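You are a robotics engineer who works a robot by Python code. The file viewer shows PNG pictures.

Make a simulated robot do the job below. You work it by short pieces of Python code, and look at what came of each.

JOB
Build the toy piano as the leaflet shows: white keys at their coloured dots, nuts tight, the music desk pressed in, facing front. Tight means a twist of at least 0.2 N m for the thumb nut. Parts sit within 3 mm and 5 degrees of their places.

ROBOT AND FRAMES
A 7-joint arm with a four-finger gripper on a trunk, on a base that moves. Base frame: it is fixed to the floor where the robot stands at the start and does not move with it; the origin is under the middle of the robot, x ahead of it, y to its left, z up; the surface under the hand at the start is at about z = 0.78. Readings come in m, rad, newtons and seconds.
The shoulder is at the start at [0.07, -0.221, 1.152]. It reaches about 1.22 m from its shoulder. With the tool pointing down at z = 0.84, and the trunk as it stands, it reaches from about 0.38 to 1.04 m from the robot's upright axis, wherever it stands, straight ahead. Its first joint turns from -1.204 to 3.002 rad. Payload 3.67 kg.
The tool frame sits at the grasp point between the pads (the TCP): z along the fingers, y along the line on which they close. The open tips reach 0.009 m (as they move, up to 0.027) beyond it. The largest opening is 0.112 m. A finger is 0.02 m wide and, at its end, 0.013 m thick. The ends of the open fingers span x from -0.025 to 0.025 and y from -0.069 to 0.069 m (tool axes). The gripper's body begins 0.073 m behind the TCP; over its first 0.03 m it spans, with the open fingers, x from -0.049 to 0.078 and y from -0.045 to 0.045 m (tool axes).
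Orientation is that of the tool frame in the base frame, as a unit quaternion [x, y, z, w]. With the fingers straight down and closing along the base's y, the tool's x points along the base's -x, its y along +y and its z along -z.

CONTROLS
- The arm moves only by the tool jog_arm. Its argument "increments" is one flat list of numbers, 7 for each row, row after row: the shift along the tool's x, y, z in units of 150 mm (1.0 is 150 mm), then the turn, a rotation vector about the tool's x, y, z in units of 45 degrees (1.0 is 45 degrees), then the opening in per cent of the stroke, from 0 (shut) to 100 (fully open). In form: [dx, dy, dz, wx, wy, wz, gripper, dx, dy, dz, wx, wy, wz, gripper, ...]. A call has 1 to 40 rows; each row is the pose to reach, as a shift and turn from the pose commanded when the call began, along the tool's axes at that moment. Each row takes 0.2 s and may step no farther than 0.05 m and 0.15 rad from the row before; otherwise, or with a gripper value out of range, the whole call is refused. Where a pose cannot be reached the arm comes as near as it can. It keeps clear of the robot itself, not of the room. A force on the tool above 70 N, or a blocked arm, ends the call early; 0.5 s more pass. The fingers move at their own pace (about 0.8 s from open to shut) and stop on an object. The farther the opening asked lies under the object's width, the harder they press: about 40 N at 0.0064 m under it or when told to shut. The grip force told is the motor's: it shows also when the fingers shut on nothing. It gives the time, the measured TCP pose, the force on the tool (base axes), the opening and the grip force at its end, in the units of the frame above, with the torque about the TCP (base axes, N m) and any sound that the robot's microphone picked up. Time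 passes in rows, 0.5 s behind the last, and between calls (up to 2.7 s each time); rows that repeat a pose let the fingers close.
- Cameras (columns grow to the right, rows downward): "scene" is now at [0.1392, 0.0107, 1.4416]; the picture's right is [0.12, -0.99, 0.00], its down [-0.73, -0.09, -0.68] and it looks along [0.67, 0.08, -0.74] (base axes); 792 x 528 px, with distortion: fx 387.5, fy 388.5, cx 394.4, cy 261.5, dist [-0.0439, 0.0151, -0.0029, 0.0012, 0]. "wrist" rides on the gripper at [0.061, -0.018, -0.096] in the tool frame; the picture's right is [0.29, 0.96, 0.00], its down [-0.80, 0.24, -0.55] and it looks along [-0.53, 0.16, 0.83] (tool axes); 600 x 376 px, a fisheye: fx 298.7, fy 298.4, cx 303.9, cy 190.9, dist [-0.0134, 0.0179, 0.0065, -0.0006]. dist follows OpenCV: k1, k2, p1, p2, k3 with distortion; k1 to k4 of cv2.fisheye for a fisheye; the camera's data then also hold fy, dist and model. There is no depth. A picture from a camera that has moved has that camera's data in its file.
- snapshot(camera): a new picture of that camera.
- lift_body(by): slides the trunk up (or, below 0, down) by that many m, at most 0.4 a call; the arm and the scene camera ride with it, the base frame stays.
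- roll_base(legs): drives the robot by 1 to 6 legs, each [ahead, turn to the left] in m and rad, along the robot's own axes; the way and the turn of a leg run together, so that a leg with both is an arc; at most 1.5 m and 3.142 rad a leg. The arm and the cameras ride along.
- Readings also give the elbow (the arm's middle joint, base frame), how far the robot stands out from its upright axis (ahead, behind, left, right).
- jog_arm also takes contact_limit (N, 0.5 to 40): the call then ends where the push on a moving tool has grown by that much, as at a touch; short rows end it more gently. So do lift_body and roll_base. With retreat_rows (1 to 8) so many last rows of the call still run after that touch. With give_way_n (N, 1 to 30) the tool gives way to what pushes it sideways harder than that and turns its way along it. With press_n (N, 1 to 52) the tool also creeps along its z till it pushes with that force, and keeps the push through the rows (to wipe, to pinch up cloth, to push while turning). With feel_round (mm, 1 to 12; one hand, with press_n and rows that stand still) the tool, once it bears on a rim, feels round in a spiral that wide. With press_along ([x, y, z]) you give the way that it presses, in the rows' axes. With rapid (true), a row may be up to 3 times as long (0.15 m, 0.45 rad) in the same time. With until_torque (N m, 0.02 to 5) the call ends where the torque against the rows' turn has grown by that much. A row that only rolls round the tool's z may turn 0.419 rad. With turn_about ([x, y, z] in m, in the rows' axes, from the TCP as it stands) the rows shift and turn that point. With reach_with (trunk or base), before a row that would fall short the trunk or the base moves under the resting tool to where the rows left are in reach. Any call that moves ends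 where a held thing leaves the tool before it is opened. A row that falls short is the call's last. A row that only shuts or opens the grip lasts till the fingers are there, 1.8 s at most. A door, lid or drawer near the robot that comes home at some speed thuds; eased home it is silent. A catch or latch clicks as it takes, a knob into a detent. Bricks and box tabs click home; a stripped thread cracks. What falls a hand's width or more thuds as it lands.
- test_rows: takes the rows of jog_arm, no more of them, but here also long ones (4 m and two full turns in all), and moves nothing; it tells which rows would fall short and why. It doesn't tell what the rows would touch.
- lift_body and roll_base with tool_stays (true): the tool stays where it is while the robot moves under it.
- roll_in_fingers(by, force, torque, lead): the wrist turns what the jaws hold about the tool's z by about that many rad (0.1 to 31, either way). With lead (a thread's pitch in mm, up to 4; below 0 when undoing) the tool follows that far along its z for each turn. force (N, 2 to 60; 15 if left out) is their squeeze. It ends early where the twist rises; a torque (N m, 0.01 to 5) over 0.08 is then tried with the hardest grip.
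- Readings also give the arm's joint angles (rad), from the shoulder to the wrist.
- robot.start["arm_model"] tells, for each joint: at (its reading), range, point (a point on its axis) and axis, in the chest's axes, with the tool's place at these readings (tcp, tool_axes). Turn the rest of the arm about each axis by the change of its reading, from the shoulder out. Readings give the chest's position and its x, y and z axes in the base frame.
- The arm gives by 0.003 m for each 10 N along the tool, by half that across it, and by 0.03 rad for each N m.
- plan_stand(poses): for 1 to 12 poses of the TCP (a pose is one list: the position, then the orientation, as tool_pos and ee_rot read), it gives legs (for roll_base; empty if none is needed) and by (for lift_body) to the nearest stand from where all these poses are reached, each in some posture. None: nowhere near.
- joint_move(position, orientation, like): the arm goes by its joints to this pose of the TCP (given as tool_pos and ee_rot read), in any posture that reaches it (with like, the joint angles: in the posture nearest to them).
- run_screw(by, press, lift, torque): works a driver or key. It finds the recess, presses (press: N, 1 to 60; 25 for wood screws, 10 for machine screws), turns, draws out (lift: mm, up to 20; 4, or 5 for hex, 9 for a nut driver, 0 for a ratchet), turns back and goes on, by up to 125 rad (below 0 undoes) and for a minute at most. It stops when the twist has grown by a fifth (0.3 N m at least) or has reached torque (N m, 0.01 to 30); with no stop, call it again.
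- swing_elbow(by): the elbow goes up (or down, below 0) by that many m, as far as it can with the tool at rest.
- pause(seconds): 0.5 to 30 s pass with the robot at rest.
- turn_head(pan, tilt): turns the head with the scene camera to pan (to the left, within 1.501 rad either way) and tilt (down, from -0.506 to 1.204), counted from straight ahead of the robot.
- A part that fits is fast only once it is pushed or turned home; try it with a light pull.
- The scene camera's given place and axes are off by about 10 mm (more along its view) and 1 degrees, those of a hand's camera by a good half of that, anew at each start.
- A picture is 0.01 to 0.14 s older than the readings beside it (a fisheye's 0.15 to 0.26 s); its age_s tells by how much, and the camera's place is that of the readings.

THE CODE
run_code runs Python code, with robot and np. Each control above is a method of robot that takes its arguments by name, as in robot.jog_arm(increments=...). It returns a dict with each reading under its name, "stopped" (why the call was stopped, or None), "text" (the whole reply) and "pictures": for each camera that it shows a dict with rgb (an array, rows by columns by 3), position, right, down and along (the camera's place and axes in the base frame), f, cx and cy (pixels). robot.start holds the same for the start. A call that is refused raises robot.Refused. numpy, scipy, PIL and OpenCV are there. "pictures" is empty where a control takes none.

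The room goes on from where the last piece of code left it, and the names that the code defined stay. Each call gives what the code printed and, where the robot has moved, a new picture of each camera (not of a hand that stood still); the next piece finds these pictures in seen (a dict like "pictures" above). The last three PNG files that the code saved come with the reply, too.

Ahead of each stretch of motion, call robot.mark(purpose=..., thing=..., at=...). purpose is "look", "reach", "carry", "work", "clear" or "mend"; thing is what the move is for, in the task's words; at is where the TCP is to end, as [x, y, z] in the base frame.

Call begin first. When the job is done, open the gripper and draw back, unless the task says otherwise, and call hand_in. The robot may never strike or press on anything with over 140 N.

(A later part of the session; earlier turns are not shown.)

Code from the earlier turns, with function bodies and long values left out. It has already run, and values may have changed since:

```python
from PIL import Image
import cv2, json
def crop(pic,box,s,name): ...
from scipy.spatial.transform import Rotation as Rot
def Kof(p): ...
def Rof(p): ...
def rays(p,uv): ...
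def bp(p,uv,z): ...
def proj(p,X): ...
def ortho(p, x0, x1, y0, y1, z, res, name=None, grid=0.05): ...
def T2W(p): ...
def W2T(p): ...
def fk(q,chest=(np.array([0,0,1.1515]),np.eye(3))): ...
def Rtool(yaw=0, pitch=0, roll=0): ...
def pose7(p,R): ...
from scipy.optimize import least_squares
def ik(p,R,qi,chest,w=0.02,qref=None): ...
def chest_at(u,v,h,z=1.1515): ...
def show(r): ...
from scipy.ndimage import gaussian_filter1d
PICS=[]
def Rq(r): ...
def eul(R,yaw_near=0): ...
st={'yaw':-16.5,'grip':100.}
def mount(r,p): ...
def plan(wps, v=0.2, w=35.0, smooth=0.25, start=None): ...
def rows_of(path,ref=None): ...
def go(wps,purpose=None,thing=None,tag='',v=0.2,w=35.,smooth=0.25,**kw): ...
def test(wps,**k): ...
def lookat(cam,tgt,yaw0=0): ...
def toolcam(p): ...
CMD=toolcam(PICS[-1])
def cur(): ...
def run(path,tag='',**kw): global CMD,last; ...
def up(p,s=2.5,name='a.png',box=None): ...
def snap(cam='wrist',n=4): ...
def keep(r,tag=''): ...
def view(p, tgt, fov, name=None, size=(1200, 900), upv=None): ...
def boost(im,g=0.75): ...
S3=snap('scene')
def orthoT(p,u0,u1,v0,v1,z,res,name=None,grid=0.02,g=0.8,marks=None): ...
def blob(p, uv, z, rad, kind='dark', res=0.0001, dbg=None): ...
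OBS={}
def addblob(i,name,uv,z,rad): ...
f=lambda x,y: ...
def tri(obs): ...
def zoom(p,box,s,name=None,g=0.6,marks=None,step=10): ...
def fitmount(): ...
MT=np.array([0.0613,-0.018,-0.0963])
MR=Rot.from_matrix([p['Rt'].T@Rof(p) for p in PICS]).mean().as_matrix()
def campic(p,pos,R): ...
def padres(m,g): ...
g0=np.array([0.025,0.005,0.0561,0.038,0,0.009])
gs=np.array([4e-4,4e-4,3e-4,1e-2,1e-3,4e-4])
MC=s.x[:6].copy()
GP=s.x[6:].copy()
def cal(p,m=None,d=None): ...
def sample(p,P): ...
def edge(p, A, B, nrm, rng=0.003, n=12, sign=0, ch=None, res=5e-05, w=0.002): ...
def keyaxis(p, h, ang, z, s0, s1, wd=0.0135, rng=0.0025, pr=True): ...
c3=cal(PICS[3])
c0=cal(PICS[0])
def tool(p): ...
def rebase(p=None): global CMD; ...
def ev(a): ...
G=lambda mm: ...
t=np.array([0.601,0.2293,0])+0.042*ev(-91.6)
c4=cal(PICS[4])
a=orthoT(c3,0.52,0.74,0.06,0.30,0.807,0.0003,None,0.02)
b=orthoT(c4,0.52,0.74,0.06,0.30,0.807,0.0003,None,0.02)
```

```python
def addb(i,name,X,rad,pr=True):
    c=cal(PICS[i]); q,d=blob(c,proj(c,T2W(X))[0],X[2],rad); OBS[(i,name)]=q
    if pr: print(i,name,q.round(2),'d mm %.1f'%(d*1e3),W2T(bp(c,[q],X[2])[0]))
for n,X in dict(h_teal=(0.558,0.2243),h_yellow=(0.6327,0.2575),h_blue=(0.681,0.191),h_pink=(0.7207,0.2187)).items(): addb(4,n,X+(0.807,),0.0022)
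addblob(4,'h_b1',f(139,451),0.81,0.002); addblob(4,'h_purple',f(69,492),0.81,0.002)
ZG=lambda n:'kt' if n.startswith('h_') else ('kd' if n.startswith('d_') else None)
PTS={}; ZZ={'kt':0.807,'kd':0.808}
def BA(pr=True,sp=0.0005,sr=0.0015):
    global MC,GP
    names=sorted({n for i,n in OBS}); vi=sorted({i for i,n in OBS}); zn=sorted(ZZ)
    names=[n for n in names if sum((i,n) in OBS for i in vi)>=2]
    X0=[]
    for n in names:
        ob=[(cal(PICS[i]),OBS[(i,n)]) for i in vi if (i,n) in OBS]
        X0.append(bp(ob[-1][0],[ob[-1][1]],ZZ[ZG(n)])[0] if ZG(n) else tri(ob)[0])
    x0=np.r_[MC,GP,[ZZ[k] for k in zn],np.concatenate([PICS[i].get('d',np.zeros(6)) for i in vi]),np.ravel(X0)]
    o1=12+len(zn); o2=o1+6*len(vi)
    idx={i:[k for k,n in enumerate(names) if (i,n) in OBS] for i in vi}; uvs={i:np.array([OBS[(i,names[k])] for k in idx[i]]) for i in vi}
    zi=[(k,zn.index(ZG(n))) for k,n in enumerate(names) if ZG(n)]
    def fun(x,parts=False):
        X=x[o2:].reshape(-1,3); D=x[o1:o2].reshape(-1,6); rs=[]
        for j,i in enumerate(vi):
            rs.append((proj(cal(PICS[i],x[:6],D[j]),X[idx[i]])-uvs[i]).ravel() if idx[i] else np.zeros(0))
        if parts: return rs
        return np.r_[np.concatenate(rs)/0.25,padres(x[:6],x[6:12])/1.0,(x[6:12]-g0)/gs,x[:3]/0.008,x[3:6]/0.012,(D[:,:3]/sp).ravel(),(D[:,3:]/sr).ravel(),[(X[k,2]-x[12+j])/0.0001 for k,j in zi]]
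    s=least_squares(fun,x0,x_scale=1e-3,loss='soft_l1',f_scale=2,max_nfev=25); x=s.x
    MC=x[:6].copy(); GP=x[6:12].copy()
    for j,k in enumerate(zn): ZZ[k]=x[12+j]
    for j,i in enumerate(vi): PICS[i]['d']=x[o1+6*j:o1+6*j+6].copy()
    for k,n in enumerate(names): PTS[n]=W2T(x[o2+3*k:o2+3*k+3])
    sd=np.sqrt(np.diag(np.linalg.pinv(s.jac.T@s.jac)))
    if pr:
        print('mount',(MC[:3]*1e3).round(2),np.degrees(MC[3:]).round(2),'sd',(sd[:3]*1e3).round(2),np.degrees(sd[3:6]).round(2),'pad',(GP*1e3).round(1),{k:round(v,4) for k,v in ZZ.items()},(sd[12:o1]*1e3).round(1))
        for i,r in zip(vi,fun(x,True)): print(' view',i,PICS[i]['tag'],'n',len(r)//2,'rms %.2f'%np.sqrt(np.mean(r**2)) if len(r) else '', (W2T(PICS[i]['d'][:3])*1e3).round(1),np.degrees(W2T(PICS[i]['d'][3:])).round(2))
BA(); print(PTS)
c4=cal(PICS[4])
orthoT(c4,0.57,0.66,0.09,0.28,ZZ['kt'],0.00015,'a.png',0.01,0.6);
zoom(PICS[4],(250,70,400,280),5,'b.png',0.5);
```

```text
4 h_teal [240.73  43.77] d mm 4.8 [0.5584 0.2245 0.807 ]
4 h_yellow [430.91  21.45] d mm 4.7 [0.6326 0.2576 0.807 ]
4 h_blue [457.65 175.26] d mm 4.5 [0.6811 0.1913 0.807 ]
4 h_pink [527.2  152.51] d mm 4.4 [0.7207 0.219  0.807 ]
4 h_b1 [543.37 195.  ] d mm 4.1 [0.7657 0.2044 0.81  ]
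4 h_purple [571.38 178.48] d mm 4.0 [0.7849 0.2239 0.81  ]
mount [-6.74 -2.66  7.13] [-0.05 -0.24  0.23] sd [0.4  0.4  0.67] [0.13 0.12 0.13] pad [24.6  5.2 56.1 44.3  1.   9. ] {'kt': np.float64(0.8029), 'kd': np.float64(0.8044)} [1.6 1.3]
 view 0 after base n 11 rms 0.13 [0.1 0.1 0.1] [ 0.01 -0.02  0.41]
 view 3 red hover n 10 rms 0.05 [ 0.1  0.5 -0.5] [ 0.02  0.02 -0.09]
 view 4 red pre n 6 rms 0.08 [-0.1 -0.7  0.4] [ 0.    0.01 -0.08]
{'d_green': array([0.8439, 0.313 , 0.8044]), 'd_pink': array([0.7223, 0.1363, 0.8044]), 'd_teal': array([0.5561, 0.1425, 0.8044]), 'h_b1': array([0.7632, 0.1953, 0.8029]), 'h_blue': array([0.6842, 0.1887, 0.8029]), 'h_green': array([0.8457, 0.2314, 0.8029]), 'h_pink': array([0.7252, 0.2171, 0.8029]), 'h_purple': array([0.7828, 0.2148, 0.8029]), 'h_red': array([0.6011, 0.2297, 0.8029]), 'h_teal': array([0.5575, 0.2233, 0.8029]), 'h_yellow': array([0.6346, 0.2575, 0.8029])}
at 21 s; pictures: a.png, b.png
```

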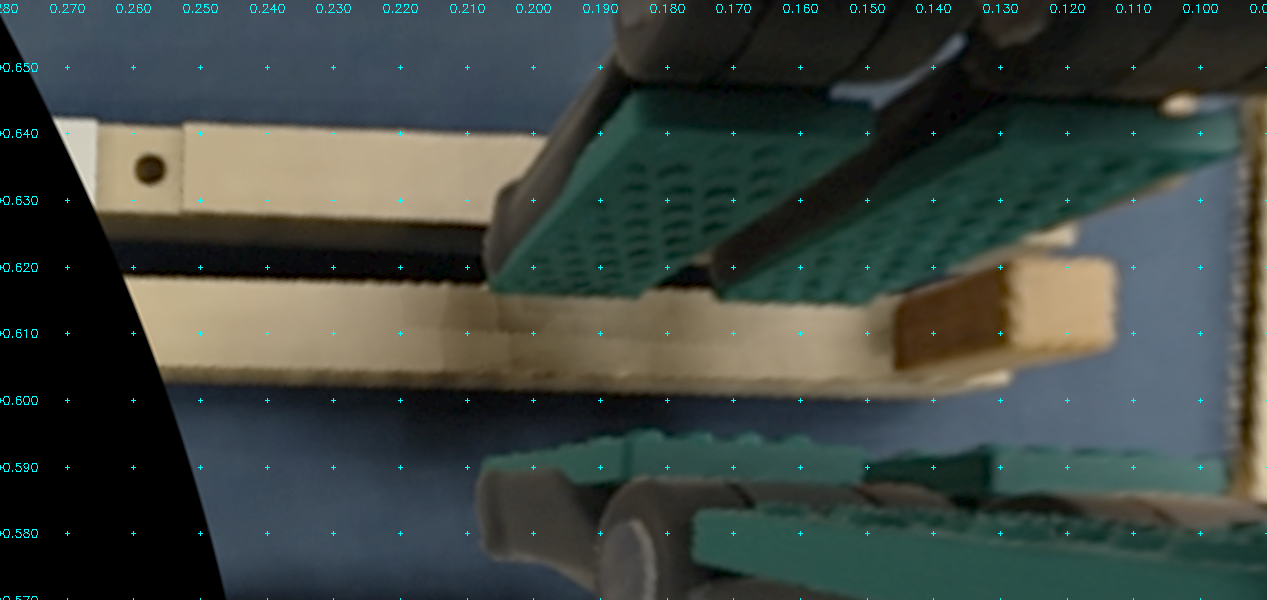

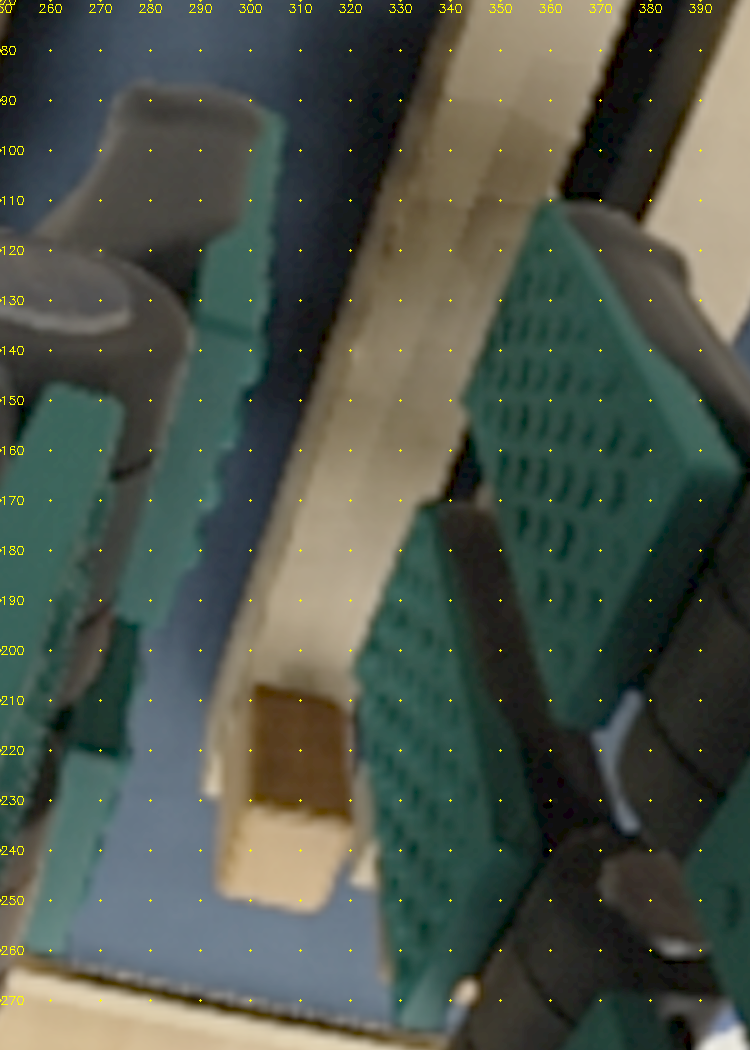

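```python
def toolpic(): return campic(PICS[0],MT+MC[:3],Rot.from_rotvec(MC[3:]).as_matrix()@MR)
def tipfit(pts,y0):
    q=toolpic(); xs=[GP[0],GP[1],-GP[1],-GP[0]]
    s=least_squares(lambda a:np.ravel([proj(q,[xs[k],a[0]*sg+a[2],a[1]])[0]-uv for sg,k,uv in pts]),[y0,0.025,0],x_scale=1e-3); return s.x*1e3,s.fun.round(1)
print(tipfit([(1,0,(359,109)),(1,1,(342.5,150)),(1,2,(335,171)),(1,3,(321,201)),(-1,0,(307,93.5)),(-1,1,(303,139))],0.011))
print(keyaxis(c4,np.array([0.6118,0.25]),-91.8,ZZ['kt'],0.0,0.035,0.013))
print('hammer base',W2T(bp(c4,[(301,207),(319,210)],ZZ['kt'])))
for z in(0.818,0.821,0.824): print(z,W2T(bp(c4,[(299,231),(320,234),(294,249),(315,252)],z)))
c3=cal(PICS[3]); orthoT(c3,0.58,0.66,0.06,0.18,ZZ['kt'],0.00012,'a.png',0.01,0.6);
```

```text
(array([10.1002, 27.4699,  1.5068]), array([-0.4,  0.5,  0.3, -0.5, -0.2, -1.5,  0.3,  1.8,  4.6,  1.6, -4.9, -1.9]))
 ang -91.21 edges at hole mm [(np.float64(6.3), np.float64(0.02), np.float64(0.01), 107), (np.float64(-6.73), np.float64(-0.03), np.float64(0.04), 48)]
(np.float64(-91.20962494050887), np.float64(0.006297042989613403), np.float64(-0.006730018115722034))
hammer base [[0.6045 0.1456 0.8029]
 [0.6147 0.1461 0.8029]]
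0.818 [[0.6048 0.1412 0.818 ]
 [0.6159 0.142  0.818 ]
 [0.6053 0.1276 0.818 ]
 [0.6171 0.1283 0.818 ]]
0.821 [[0.6042 0.1438 0.821 ]
 [0.615  0.1445 0.821 ]
 [0.6047 0.1306 0.821 ]
 [0.6162 0.1312 0.821 ]]
0.824 [[0.6036 0.1464 0.824 ]
 [0.6141 0.1471 0.824 ]
 [0.6041 0.1335 0.824 ]
 [0.6153 0.1341 0.824 ]]
at 21 s; pictures: a.png
```

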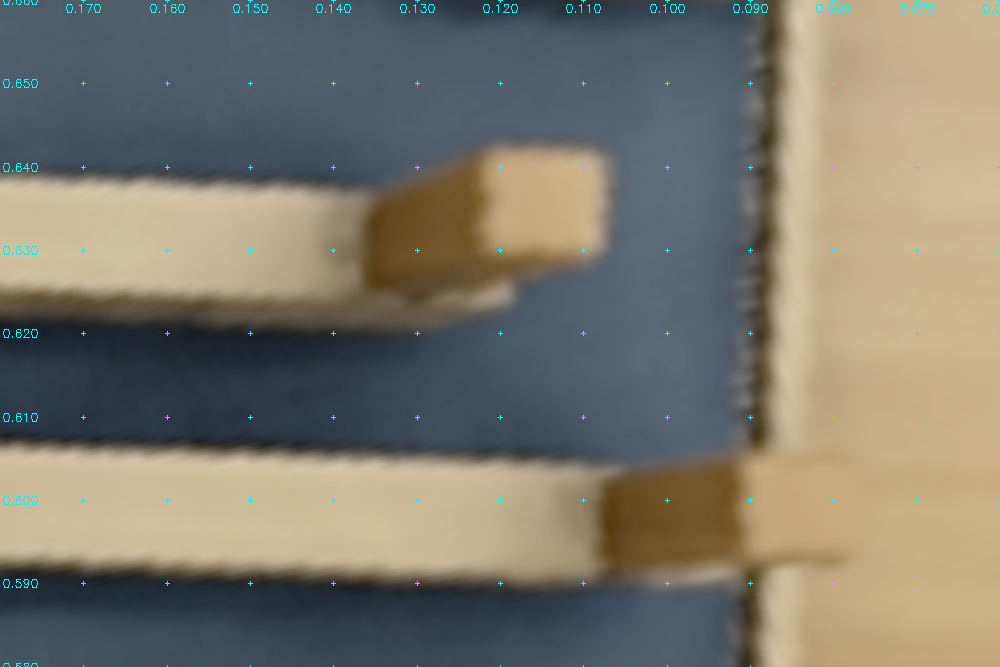

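```python
def hold(n=2,grip=None):
    x=cur()
    if grip is not None: x[6]=grip
    return np.tile(x,(n,1))
def chain(*segs):
    # each seg: (wps,dict) or ('grip',value,nrows)
    out=[]; s=cur()
    for g in segs:
        if g[0]=='grip':
            s=s.copy(); s[6]=g[1]; out.append(np.tile(s,(g[2],1)))
        else:
            pth=plan(g[0],start=s,**g[1]); out.append(pth); s=pth[-1]
    return np.vstack(out)
def mark(purpose,thing,x): robot.mark(purpose=purpose,thing=thing,at=[float(a) for a in T2W(x[:3])])
rebase()
pth=chain(([[0.609,0.181,0.841,-91.3,0,0,G(22)],[0.6101,0.1637,0.8355,-91.3,0,0,G(22)]],dict(v=0.05,smooth=0.15)),('grip',G(7),2))
mark('mend','red white key, which lies too close to the yellow one',pth[-1]); run(pth,'red hammer'); up(PICS[-1],2)
```

```text
stopped: None | t 22.5 | T [0.6098 0.1639 0.8372] | F [-0.8, 0.3, 0.9] M [-0.04, 0.02, 0.02] | w 0.0116 25.7
  q [1.915, 0.394, 0.991, 2.1, 1.641, 1.042, 0.298] elbowT [ 0.686 -0.248  1.303] ['mean force: [0.21, -0.33, -0.28]']
  # 5 cam-derived T [0.6087 0.1638 0.8354] [-91.15   0.3   -0.21] | minus cmd mm [-1.4  0.1 -0.1] read-cmd [-0.3  0.2  1.7]
at 23 s; pictures: scene, wrist, a.png
```

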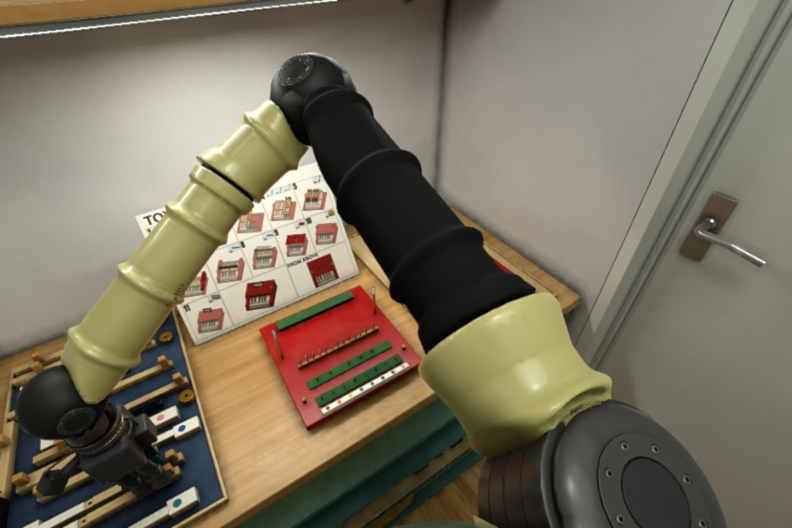

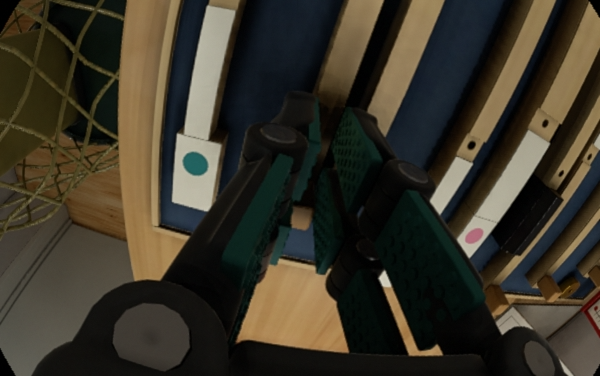

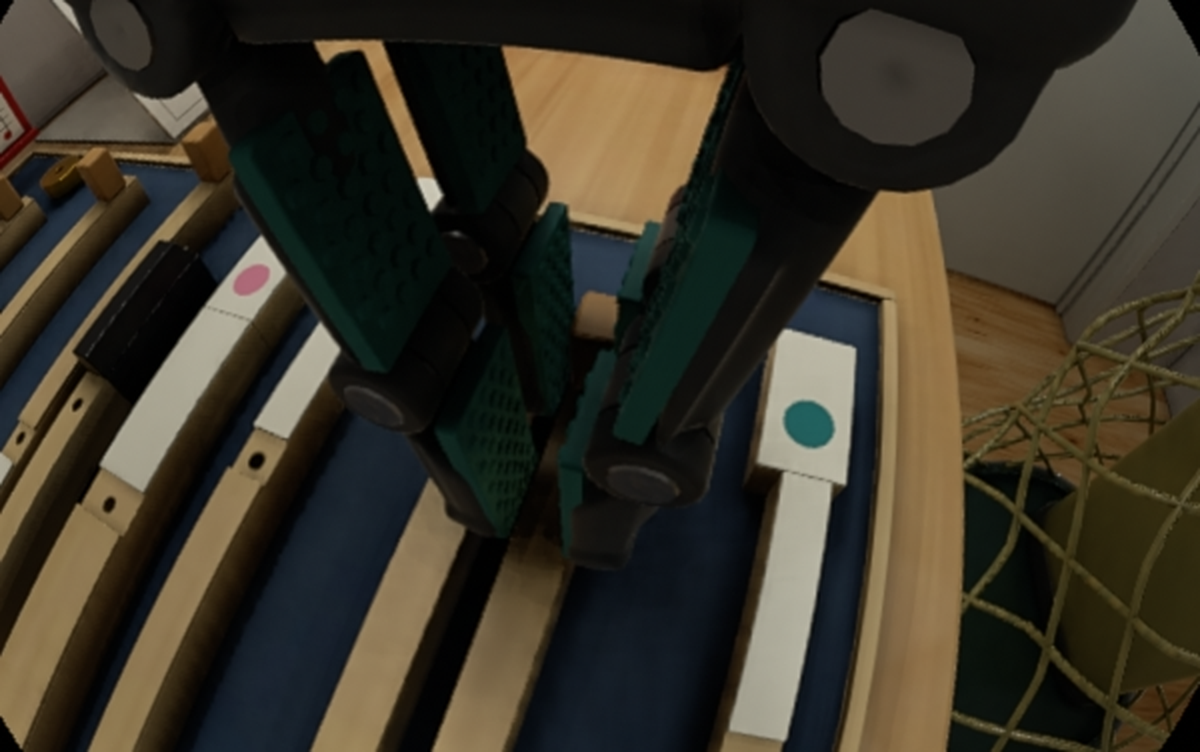

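```python
x=cur()
pth=chain(([[x[0]-0.005,None,x[2]+0.0015,None,None,None,None],[x[0]-0.011,None,x[2],None,None,None,None]],dict(v=0.03,smooth=0.15)),('grip',G(22),1),([[x[0]-0.011+0.0014,0.226,0.836,None,None,None,G(22)]],dict(v=0.1,smooth=0.15)))
mark('mend','red white key, drawn clear of the yellow one',pth[-1]); run(pth,'red pre2'); up(PICS[-1],2)
i=len(PICS)-1; c=cal(PICS[i]); orthoT(c,0.54,0.70,0.14,0.30,ZZ['kt'],0.0002,'b.png',0.01,0.6);
```

```text
stopped: None | t 24.9 | T [0.6004 0.227  0.8358] | F [0.1, 0.3, -0.1] M [-0.04, 0.04, 0.01] | w 0.0221 0.1
  q [1.883, 0.278, 1.04, 2.011, 1.677, 1.059, 0.328] elbowT [ 0.69  -0.182  1.291] []
  # 6 cam-derived T [0.5996 0.2261 0.8359] [-91.28   0.37  -0.17] | minus cmd mm [-0.9  0.1 -0.1] read-cmd [-0.1  1.  -0.2]
at 25 s; pictures: scene, wrist, a.png, b.png
```

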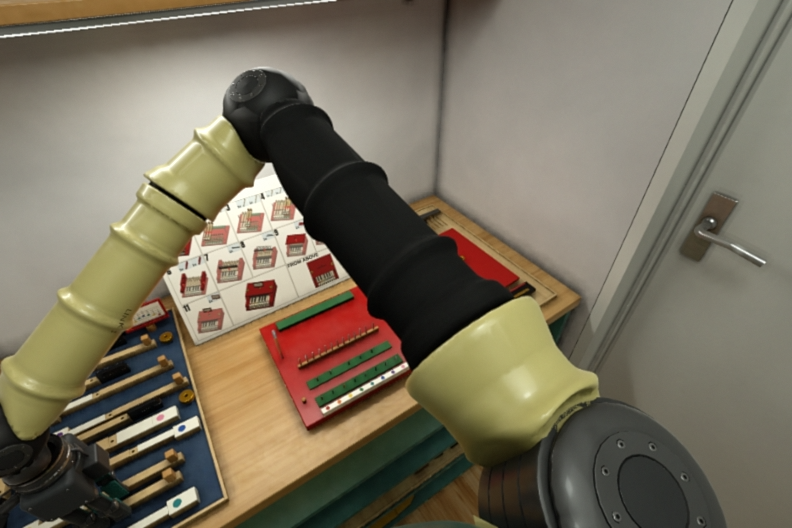

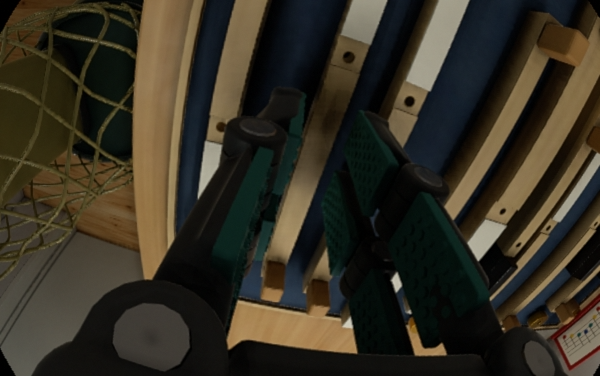

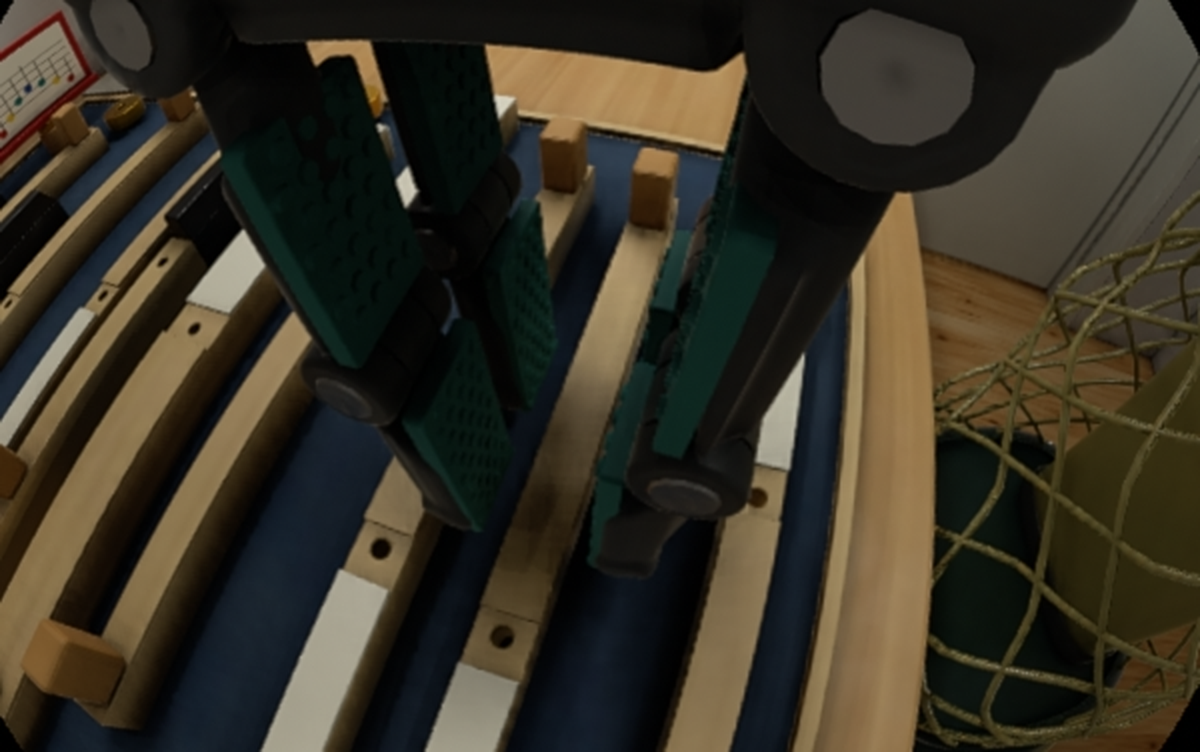

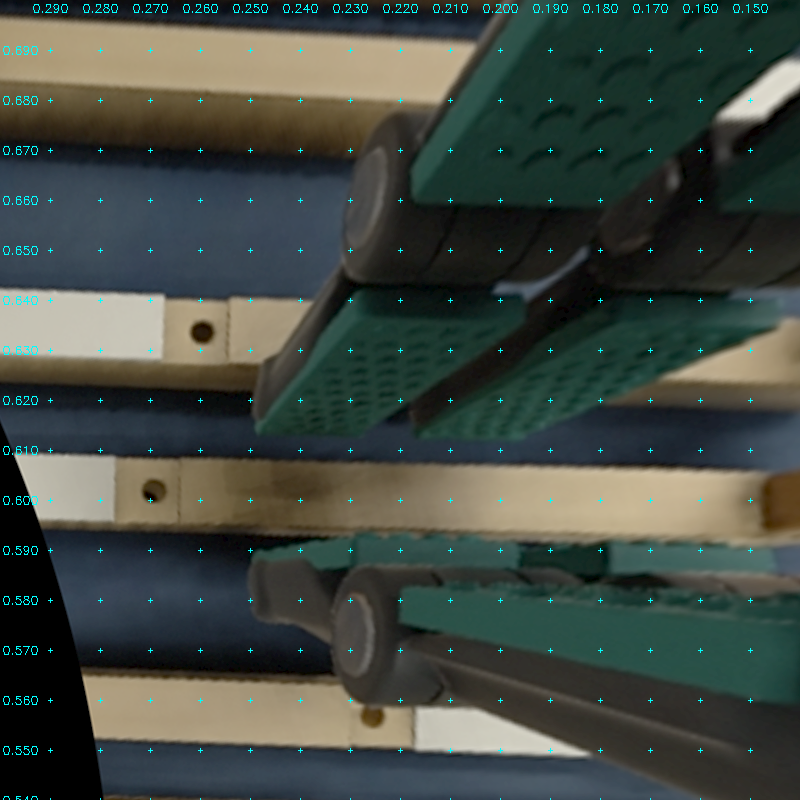

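```python
f2=lambda x,y:(599.25-x/2.,375.25-y/2.)
zk=ZZ['kt']
def addpx(i,name,uv,z,rad,pr=False):
    c=cal(PICS[i]); q,d=blob(c,uv,z,rad); OBS[(i,name)]=q
    if pr: print(i,name,q.round(2),'d mm %.1f'%(d*1e3),W2T(bp(c,[q],z)[0]))
for n,xy in dict(h_blue=(257,460),h_pink=(109,504),h_b1=(77,405),h_purple=(20,437)).items(): addpx(5,n,f2(*xy),zk,0.0022,1)
for n,xy in dict(d_teal=(808,423),d_pink=(251,280)).items(): addpx(5,n,f2(*xy),zk,0.0064,1)
for n,xy in dict(h_yellow=(380,548),h_teal=(758,497),h_pink=(194,328),h_b1=(163,262),h_purple=(102,295),h_red2=(501,636)).items(): addpx(6,n,f2(*xy),zk,0.0022,1)
BA(sp=0.0007,sr=0.003)
def poses():
    for i,p in enumerate(PICS):
        if 'd' in p and p.get('cmd') is not None:
            t,R=tool(p); print(i,p['tag'],'true',W2T(t),eul(R,-90).round(2),'-cmd',(W2T(t-p['cmd'][0])*1e3).round(1),np.degrees(W2T(Rot.from_matrix(R@p['cmd'][1].T).as_rotvec())).round(2),'-read',(W2T(t-p['tcp'])*1e3).round(1),np.degrees(W2T(Rot.from_matrix(R@p['Rt'].T).as_rotvec())).round(2))
poses()
c=cal(PICS[6]); h=W2T(bp(c,[OBS[(6,'h_red2')]],ZZ['kt'])[0]); print(h); keyaxis(c,h,-91.3,ZZ['kt']+0.001,0.01,0.10,0.013)
```

```text
5 h_blue [471.15 144.93] d mm 4.7 [0.6838 0.1886 0.8029]
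5 h_pink [544.85 123.09] d mm 4.5 [0.7247 0.217  0.8029]
5 h_b1 [560.69 173.3 ] d mm 4.4 [0.7631 0.1955 0.8029]
5 h_purple [589.14 156.5 ] d mm 4.3 [0.7822 0.2148 0.8029]
5 d_teal [194.86 163.58] d mm 13.2 [0.5557 0.1414 0.8029]
5 d_pink [473.88 235.62] d mm 13.2 [0.7236 0.1353 0.8029]
6 h_yellow [409.   101.25] d mm 4.9 [0.6336 0.2595 0.8029]
6 h_teal [223.16 127.32] d mm 5.6 [0.558  0.2255 0.8029]
6 h_pink [502.3 211. ] d mm 4.4 [0.724  0.2194 0.8029]
6 h_b1 [517.99 244.58] d mm 4.1 [0.7623 0.1971 0.8029]
6 h_purple [547.89 227.74] d mm 4.3 [0.7815 0.2171 0.8029]
6 h_red2 [348.27  57.2 ] d mm 5.1 [0.6019 0.2692 0.8029]
mount [-6.83 -2.32  6.97] [ 0.08 -0.16  0.31] sd [0.42 0.41 0.7 ] [0.14 0.16 0.14] pad [24.6  5.2 56.1 44.4  1.   9. ] {'kt': np.float64(0.8017), 'kd': np.float64(0.8032)} [1.2 1.2]
 view 0 after base n 11 rms 0.12 [-0.1  0.4  0.2] [ 0.11 -0.08  0.5 ]
 view 3 red hover n 10 rms 0.07 [ 0.2  0.8 -0.7] [ 0.02  0.03 -0.07]
 view 4 red pre n 6 rms 0.09 [-0.3 -0.5 -0.1] [-0.04 -0.01 -0.05]
 view 5 red hammer n 6 rms 0.11 [ 0.   0.3 -0.3] [ 0.02  0.01 -0.06]
 view 6 red pre2 n 5 rms 0.23 [ 0.1 -1.1  1. ] [ 0.11  0.21 -0.1 ]
3 red hover true [0.5986 0.2163 0.9251] [-92.21  -0.11   0.02] -cmd [-1.4  1.3  0.1] [ 0.11  0.02 -0.21] -read [-1.4  2.  -0.9] [-0.14 -0.02 -0.  ]
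4 red pre true [0.6    0.1867 0.8449] [-91.79  -0.01   0.2 ] -cmd [ 0.1 -0.7 -0.1] [ 0.02  0.2  -0.19] -read [-0.8 -0.4 -0. ] [-0.07  0.13 -0.09]
5 red hammer true [0.6087 0.1642 0.8351] [-91.21   0.27  -0.2 ] -cmd [-1.4  0.5 -0.4] [-0.28 -0.2   0.09] -read [-1.   0.3 -2.1] [-0.    0.01  0.02]
6 red pre2 true [0.5997 0.2249 0.8369] [-91.37   0.27   0.04] -cmd [-0.8 -1.1  0.9] [-0.26  0.05 -0.07] -read [-0.7 -2.1  1.1] [ 0.11  0.32 -0.15]
[0.6024 0.2679 0.8017]
 ang -91.61 edges at hole mm [(np.float64(6.52), np.float64(0.02), np.float64(0.04), 48), (np.float64(-6.44), np.float64(-0.03), np.float64(0.13), 37)]
at 25 s; pictures: none, as the robot has not moved
```

```python
del OBS[(6,'h_teal')]
BA(sp=0.0004,sr=0.0015)
c=cal(PICS[6]); h=W2T(bp(c,[OBS[(6,'h_red2')]],ZZ['kt'])[0]); a,e1,e2=keyaxis(c,h,-91.3,ZZ['kt']+0.001,0.01,0.10,0.013); print(h)
rebase(); t=h+0.042*ev(a)
pth=chain(([[t[0],t[1],0.8245,a,0,0,G(22)]],dict(v=0.04,smooth=0.15)),('grip',G(6),2))
mark('reach','red white key',pth[-1]); run(pth,'red grip')
zoom(PICS[-1],(260,0,420,230),5,'a.png',0.5);
```

```text
mount [-6.97 -2.45  7.21] [ 0.02 -0.16  0.25] sd [0.37 0.36 0.66] [0.11 0.11 0.13] pad [24.5  5.2 56.  44.3  0.9  9. ] {'kt': np.float64(0.8021), 'kd': np.float64(0.8036)} [1. 1.]
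 view 0 after base n 11 rms 0.14 [-0.   0.3  0.2] [ 0.05 -0.04  0.46]
 view 3 red hover n 10 rms 0.07 [ 0.   0.7 -0.5] [ 0.04  0.05 -0.05]
 view 4 red pre n 6 rms 0.05 [-0.3 -0.4  0.2] [-0.01  0.01 -0.04]
 view 5 red hammer n 6 rms 0.11 [-0.   0.4 -0.1] [ 0.01  0.01 -0.02]
 view 6 red pre2 n 4 rms 0.17 [ 0.6 -1.4  0.2] [-0.    0.01 -0.03]
 ang -91.48 edges at hole mm [(np.float64(6.41), np.float64(0.06), np.float64(0.04), 49), (np.float64(-6.35), np.float64(-0.06), np.float64(0.11), 39)]
[0.6027 0.2676 0.8021]
stopped: None | t 26.7 | T [0.6027 0.2279 0.8247] | F [-0.2, 0.2, -0.2] M [0.07, 0.02, 0.03] | w 0.0131 24.9
  q [1.868, 0.278, 1.033, 2.002, 1.667, 1.045, 0.325] elbowT [ 0.693 -0.184  1.282] ['mean force: [-0.14, 0.06, 0.65]']
  # 7 cam-derived T [0.6003 0.2286 0.8251] [-91.18  -0.02   0.19] | minus cmd mm [-1.3  3.   0.6] read-cmd [1.1 2.3 0.2]
at 27 s; pictures: scene, wrist, a.png
```

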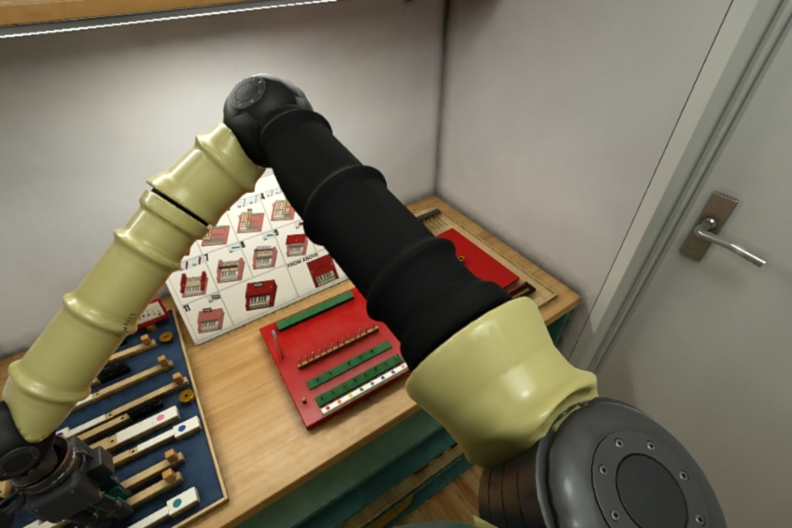

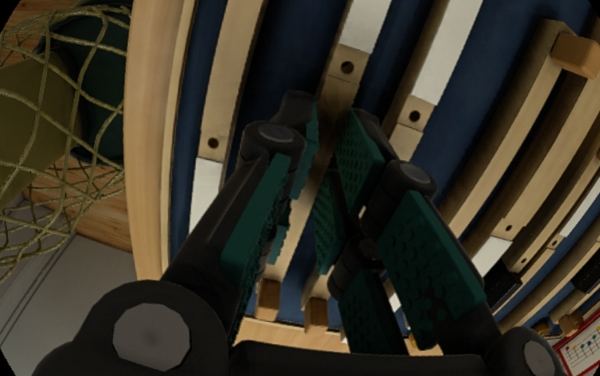

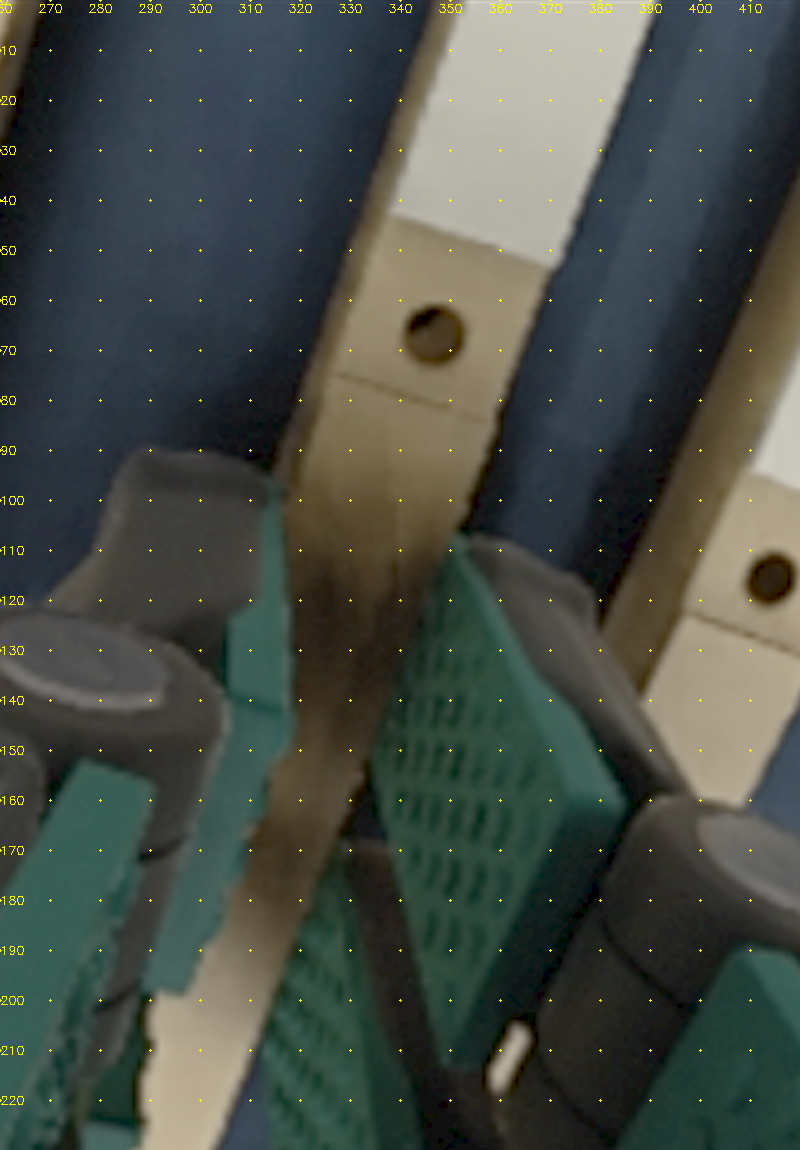

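```python
q=toolpic()
mk=[proj(q,[GP[0],0.0065,z])[0] for z in(0.0272,0.024,0.021,0.018,-0.017)]+[proj(q,[GP[0],-0.0065,z])[0] for z in(0.0272,0.021)]+[proj(q,[-GP[1],0.0065,z])[0] for z in(0.0272,0.024,0.021,0.018)]
a=zoom(PICS[7],(300,80,390,190),9,None,0.45,mk)
mk=[proj(q,[GP[0],0.011,z])[0] for z in(0.0272,0.024,0.021,0.018,-0.017)]+[proj(q,[GP[0],-0.011,z])[0] for z in(0.0272,0.021)]+[proj(q,[-GP[1],0.011,z])[0] for z in(0.0272,0.024,0.021,0.018)]
b=zoom(PICS[6],(300,80,390,190),9,None,0.45,mk)
Image.fromarray(np.hstack([a,b])).save('a.png')
for n,uv in dict(h_yellow=(414,115.5),h_pink=(509,228),h_teal=(213,143)).items(): addpx(7,n,uv,zk,0.0022,1)
```

```text
7 h_yellow [414.13 116.  ] d mm 4.9 [0.634  0.259  0.8029]
7 h_pink [508.31 227.56] d mm 4.3 [0.7246 0.2188 0.8029]
7 h_teal [212.89 142.68] d mm 4.8 [0.5571 0.225  0.8029]
at 27 s; pictures: a.png
```

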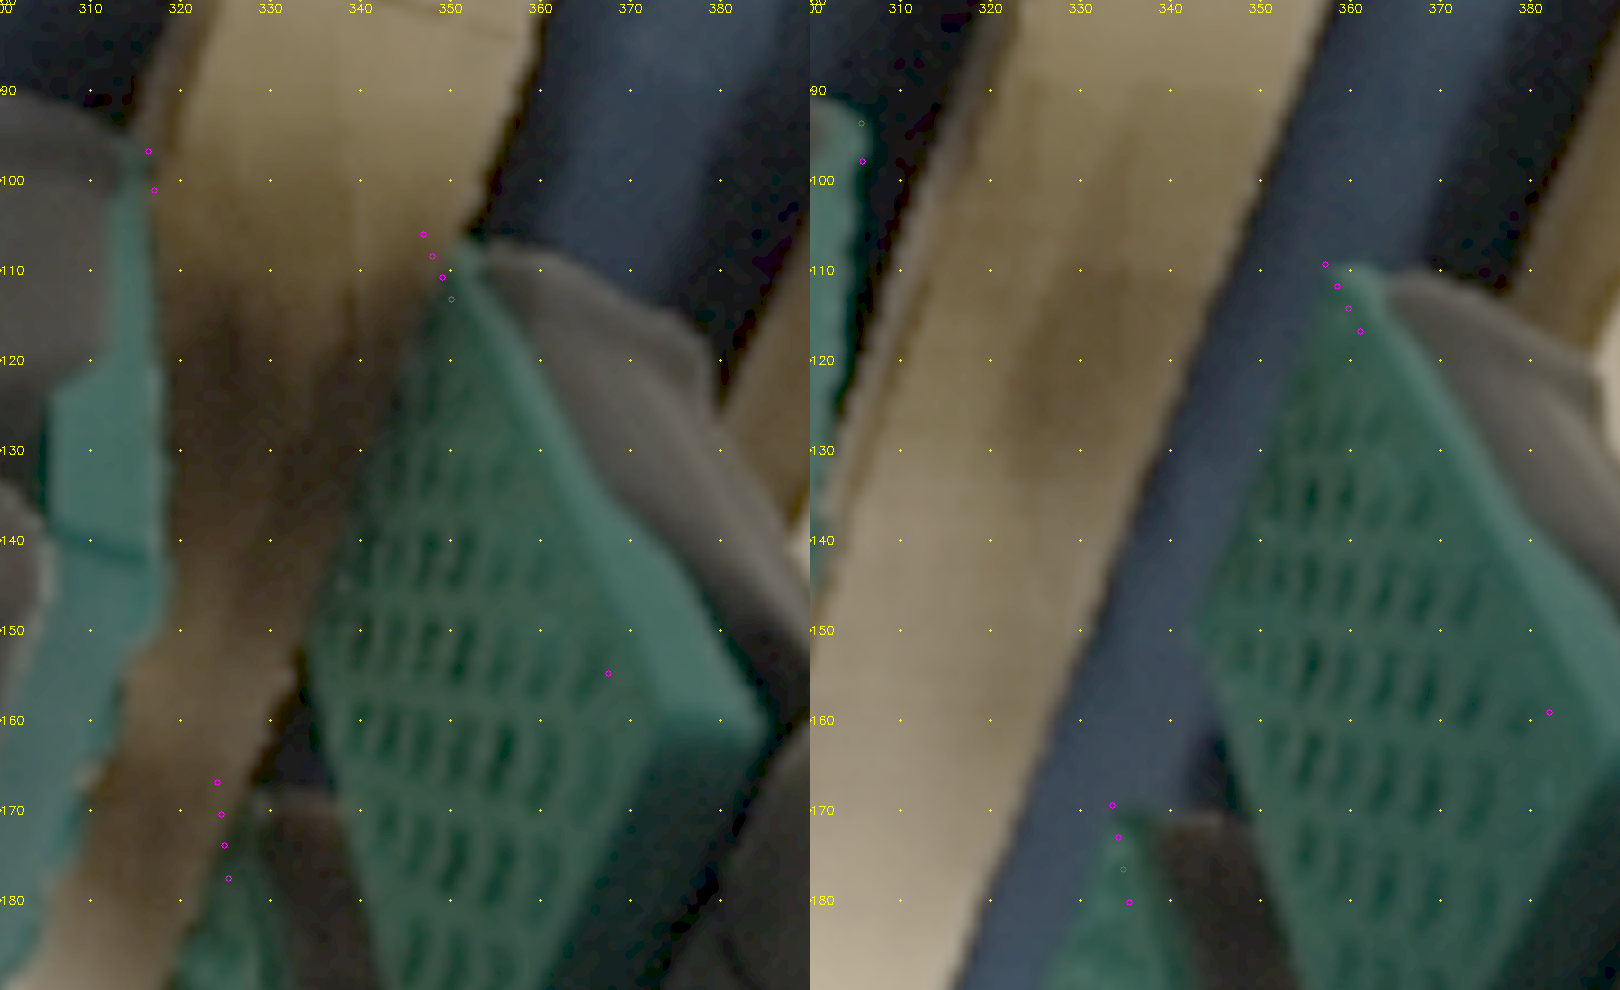

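```python
def onx(q,uv,x):
    d=rays(q,uv); t=(x-q['position'][0])/d[:,0]; return q['position']+d*t[:,None]
print('left knuckle',onx(q,[(241,133),(303,142),(270,122),(272,133),(283,97),(276,118)],0.0255)*1e3)
print('right knuckle',onx(q,[(437,183),(386,172),(411,175),(379,120),(381,135)],0.0255)*1e3)
c2=cal(PICS[2]); orthoT(c2,0.53,0.84,-0.37,-0.08,0.797,0.00025,'a.png',0.02)
c3=cal(PICS[3]); zoom(PICS[3],(210,285,410,360),7,'b.png',0.7)
zoom(S3,(255,280,430,435),7,'c.png',0.8);
```

```text
left knuckle [[ 25.5    -26.9418 -26.6447]
 [ 25.5    -12.1918 -22.8084]
 [ 25.5    -21.2288 -15.5213]
 [ 25.5    -20.0075 -22.2913]
 [ 25.5    -19.4431  10.561 ]
 [ 25.5    -19.9579 -11.4475]]
right knuckle [[ 25.5     26.5405 -23.7227]
 [ 25.5      9.2664 -26.5929]
 [ 25.5     17.6595 -23.8589]
 [ 25.5     18.2849  18.2219]
 [ 25.5     14.6742   0.6732]]
at 27 s; pictures: a.png, b.png, c.png
```

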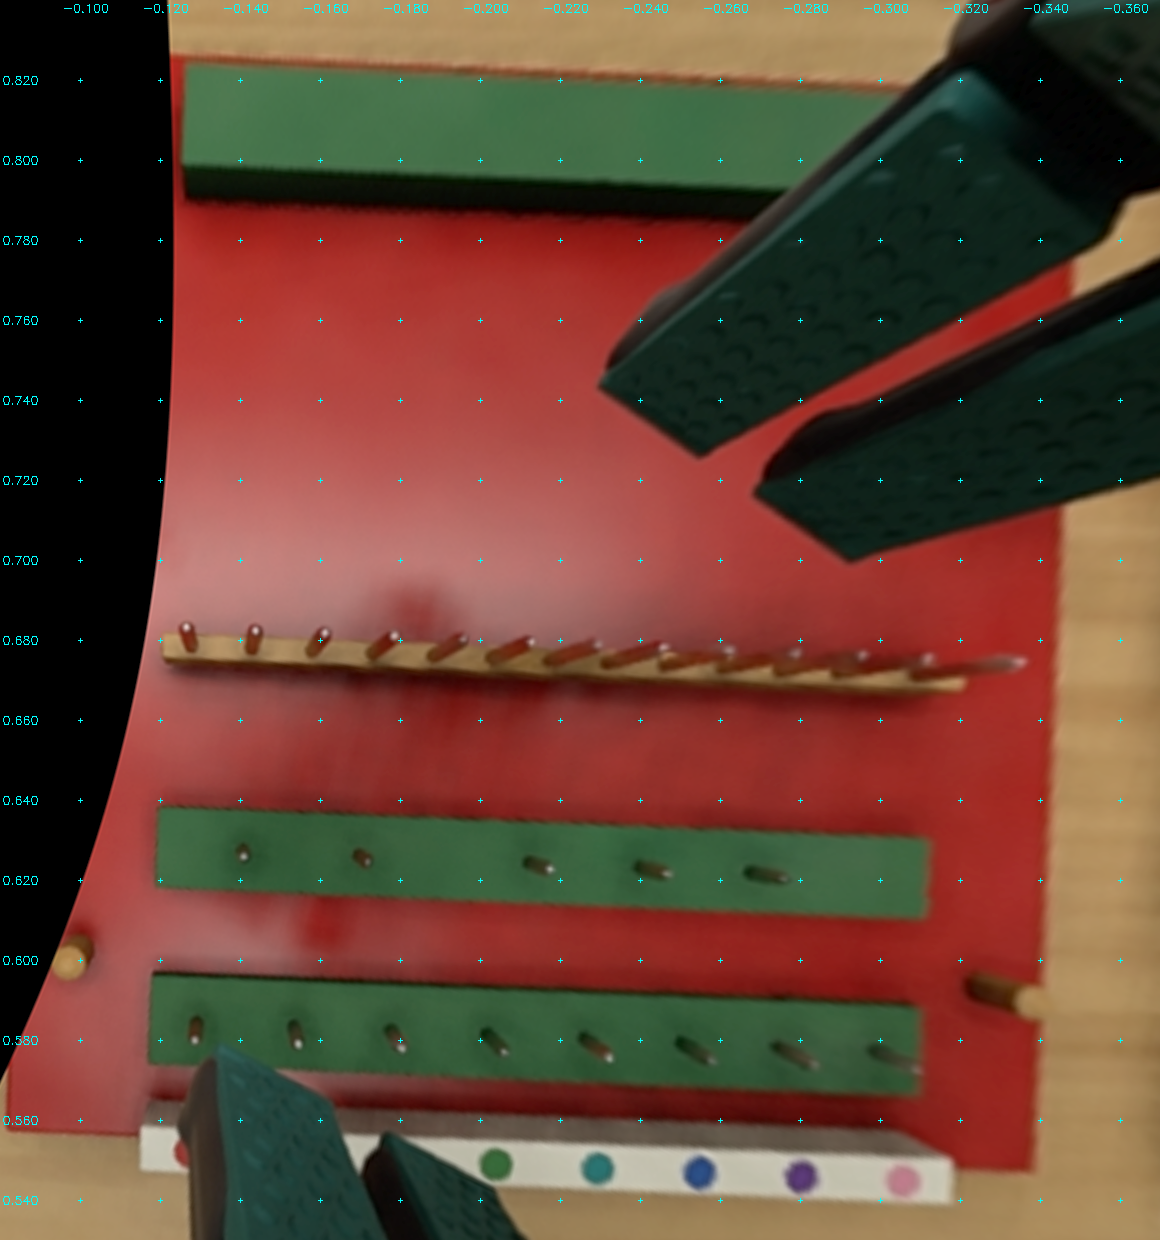

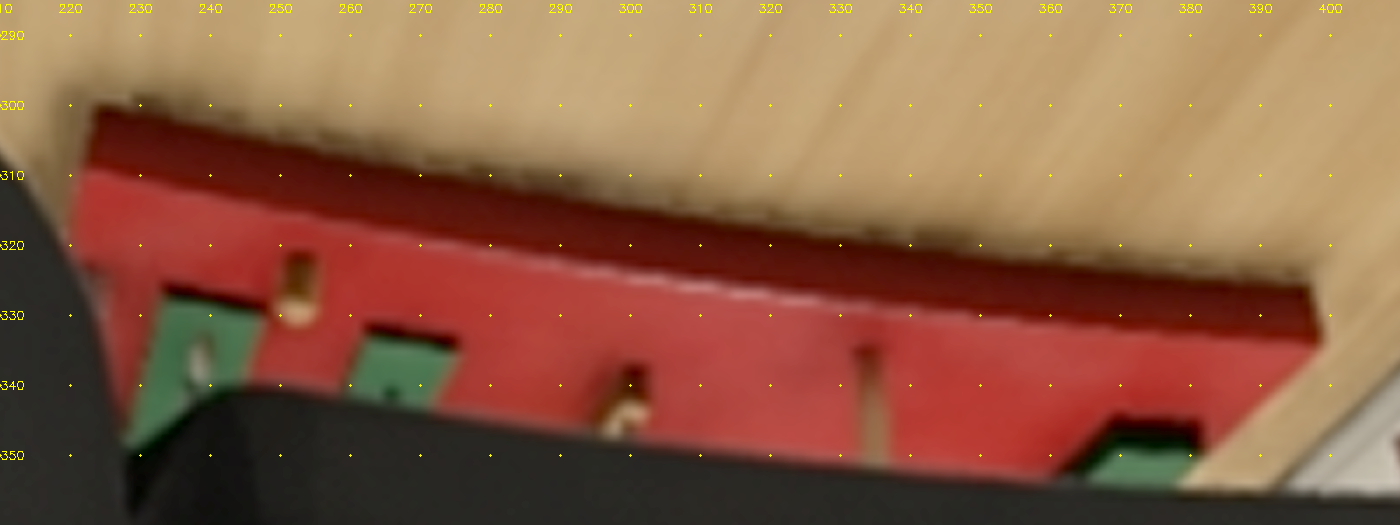

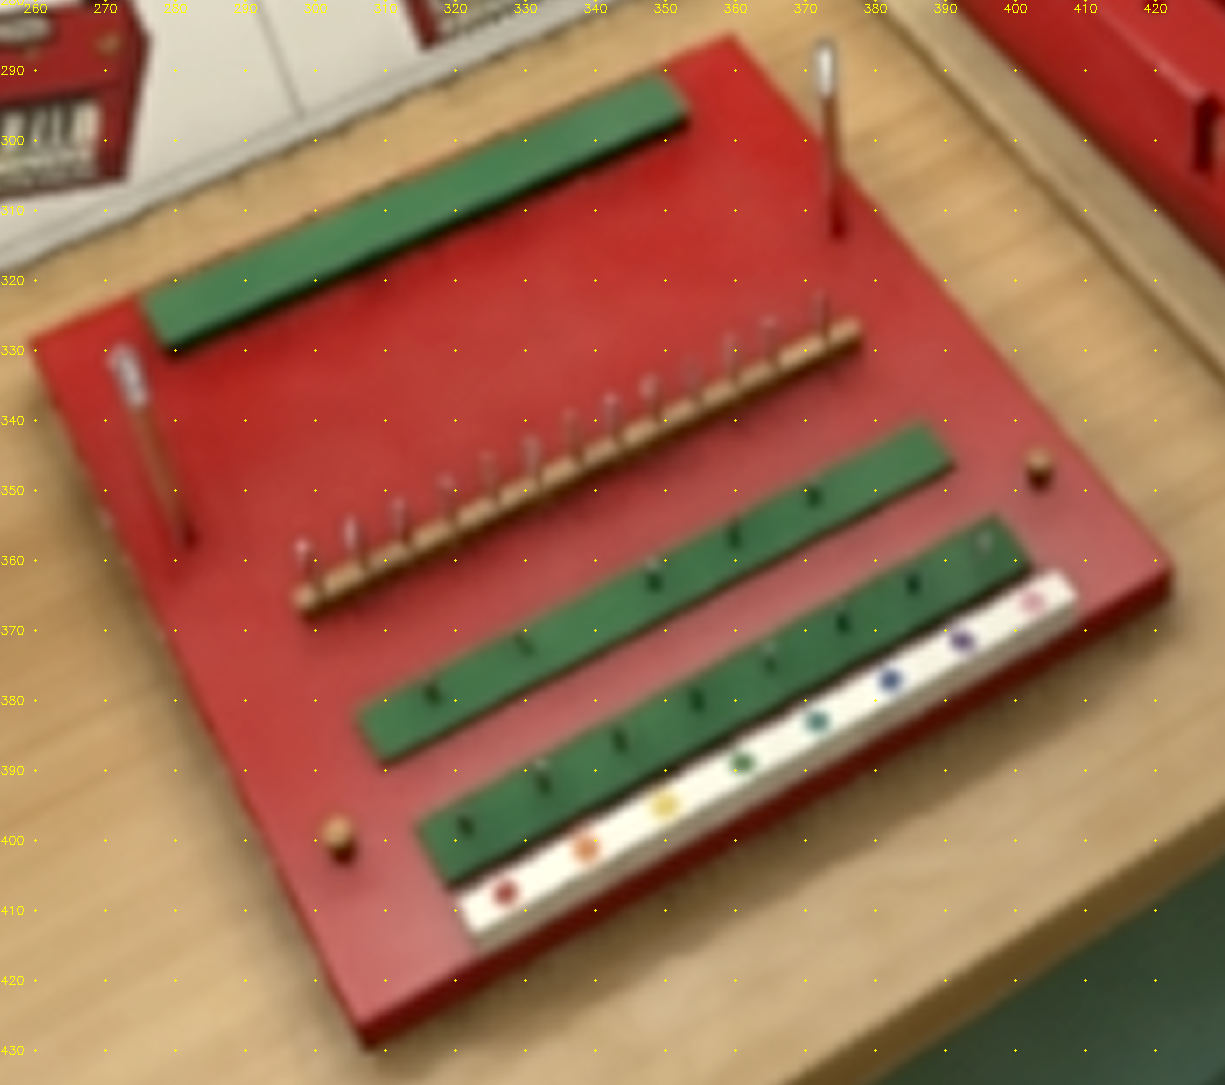

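```python
o2px=lambda c,x,y,u1=0.84,v1=-0.08,res=0.00025,z=0.797: proj(c,T2W([u1-y*res,v1-x*res,z]))[0]
# shared base points in views 2 and 3
sh={'fw_bl':(o2px(c2,153,972),(247.5,330)),'fw_fl':(o2px(c2,147,1063),(233,326.8)),'fb_bl':(o2px(c2,158,807),(275.5,335)),'fb_fl':(o2px(c2,157,887),(262.3,332)),'bk_fl':(o2px(c2,183,165),(369.3,348.3)),'bk_bl':(o2px(c2,185,64),(381.5,349.5)),'dowL':(o2px(c2,68,963),(252.5,329.5)),'c_fl':(o2px(c2,6,1131),(222.3,308.7)),'rail_l':(o2px(c2,164,647),(300,343))}
for n,(a,b) in sh.items():
    X,e=tri([(c2,a),(c3,np.array(b))]); print(n,W2T(X),e)
print('rod base',W2T(bp(c3,[(334,335.5)],0.794)), 'board bottom',W2T(bp(c3,[(224,300)],0.78)))
zoom(S3,(0,290,240,528),5,'a.png',0.8);
```

```text
fw_bl [ 0.597  -0.1187  0.7999] [array([-1.4,  0.7]), array([ 0.6, -0.1])]
fw_fl [ 0.5752 -0.1172  0.8   ] [array([-0.5,  0.3]), array([ 0.2, -0.1])]
fb_bl [ 0.6379 -0.1199  0.8002] [array([-0.9,  0.4]), array([0.4, 0. ])]
fb_fl [ 0.6182 -0.1195  0.7988] [array([-0.7,  0.3]), array([ 0.3, -0. ])]
bk_fl [ 0.7887 -0.1265  0.8059] [array([-2.4,  0.2]), array([0.8, 0.6])]
bk_bl [ 0.8106 -0.127   0.8074] [array([-2.7,  0.1]), array([0.8, 0.7])]
dowL [ 0.6023 -0.0997  0.8084] [array([-0.4,  0.2]), array([ 0.2, -0. ])]
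c_fl [ 0.5567 -0.081   0.7955] [array([ 0.4, -0.2]), array([-0.2,  0. ])]
rail_l [ 0.6754 -0.1221  0.8074] [array([-1.8,  0.6]), array([0.6, 0.1])]
rod base [[ 0.724  -0.1114  0.794 ]] board bottom [[ 0.5566 -0.0819  0.78  ]]
at 27 s; pictures: a.png
```

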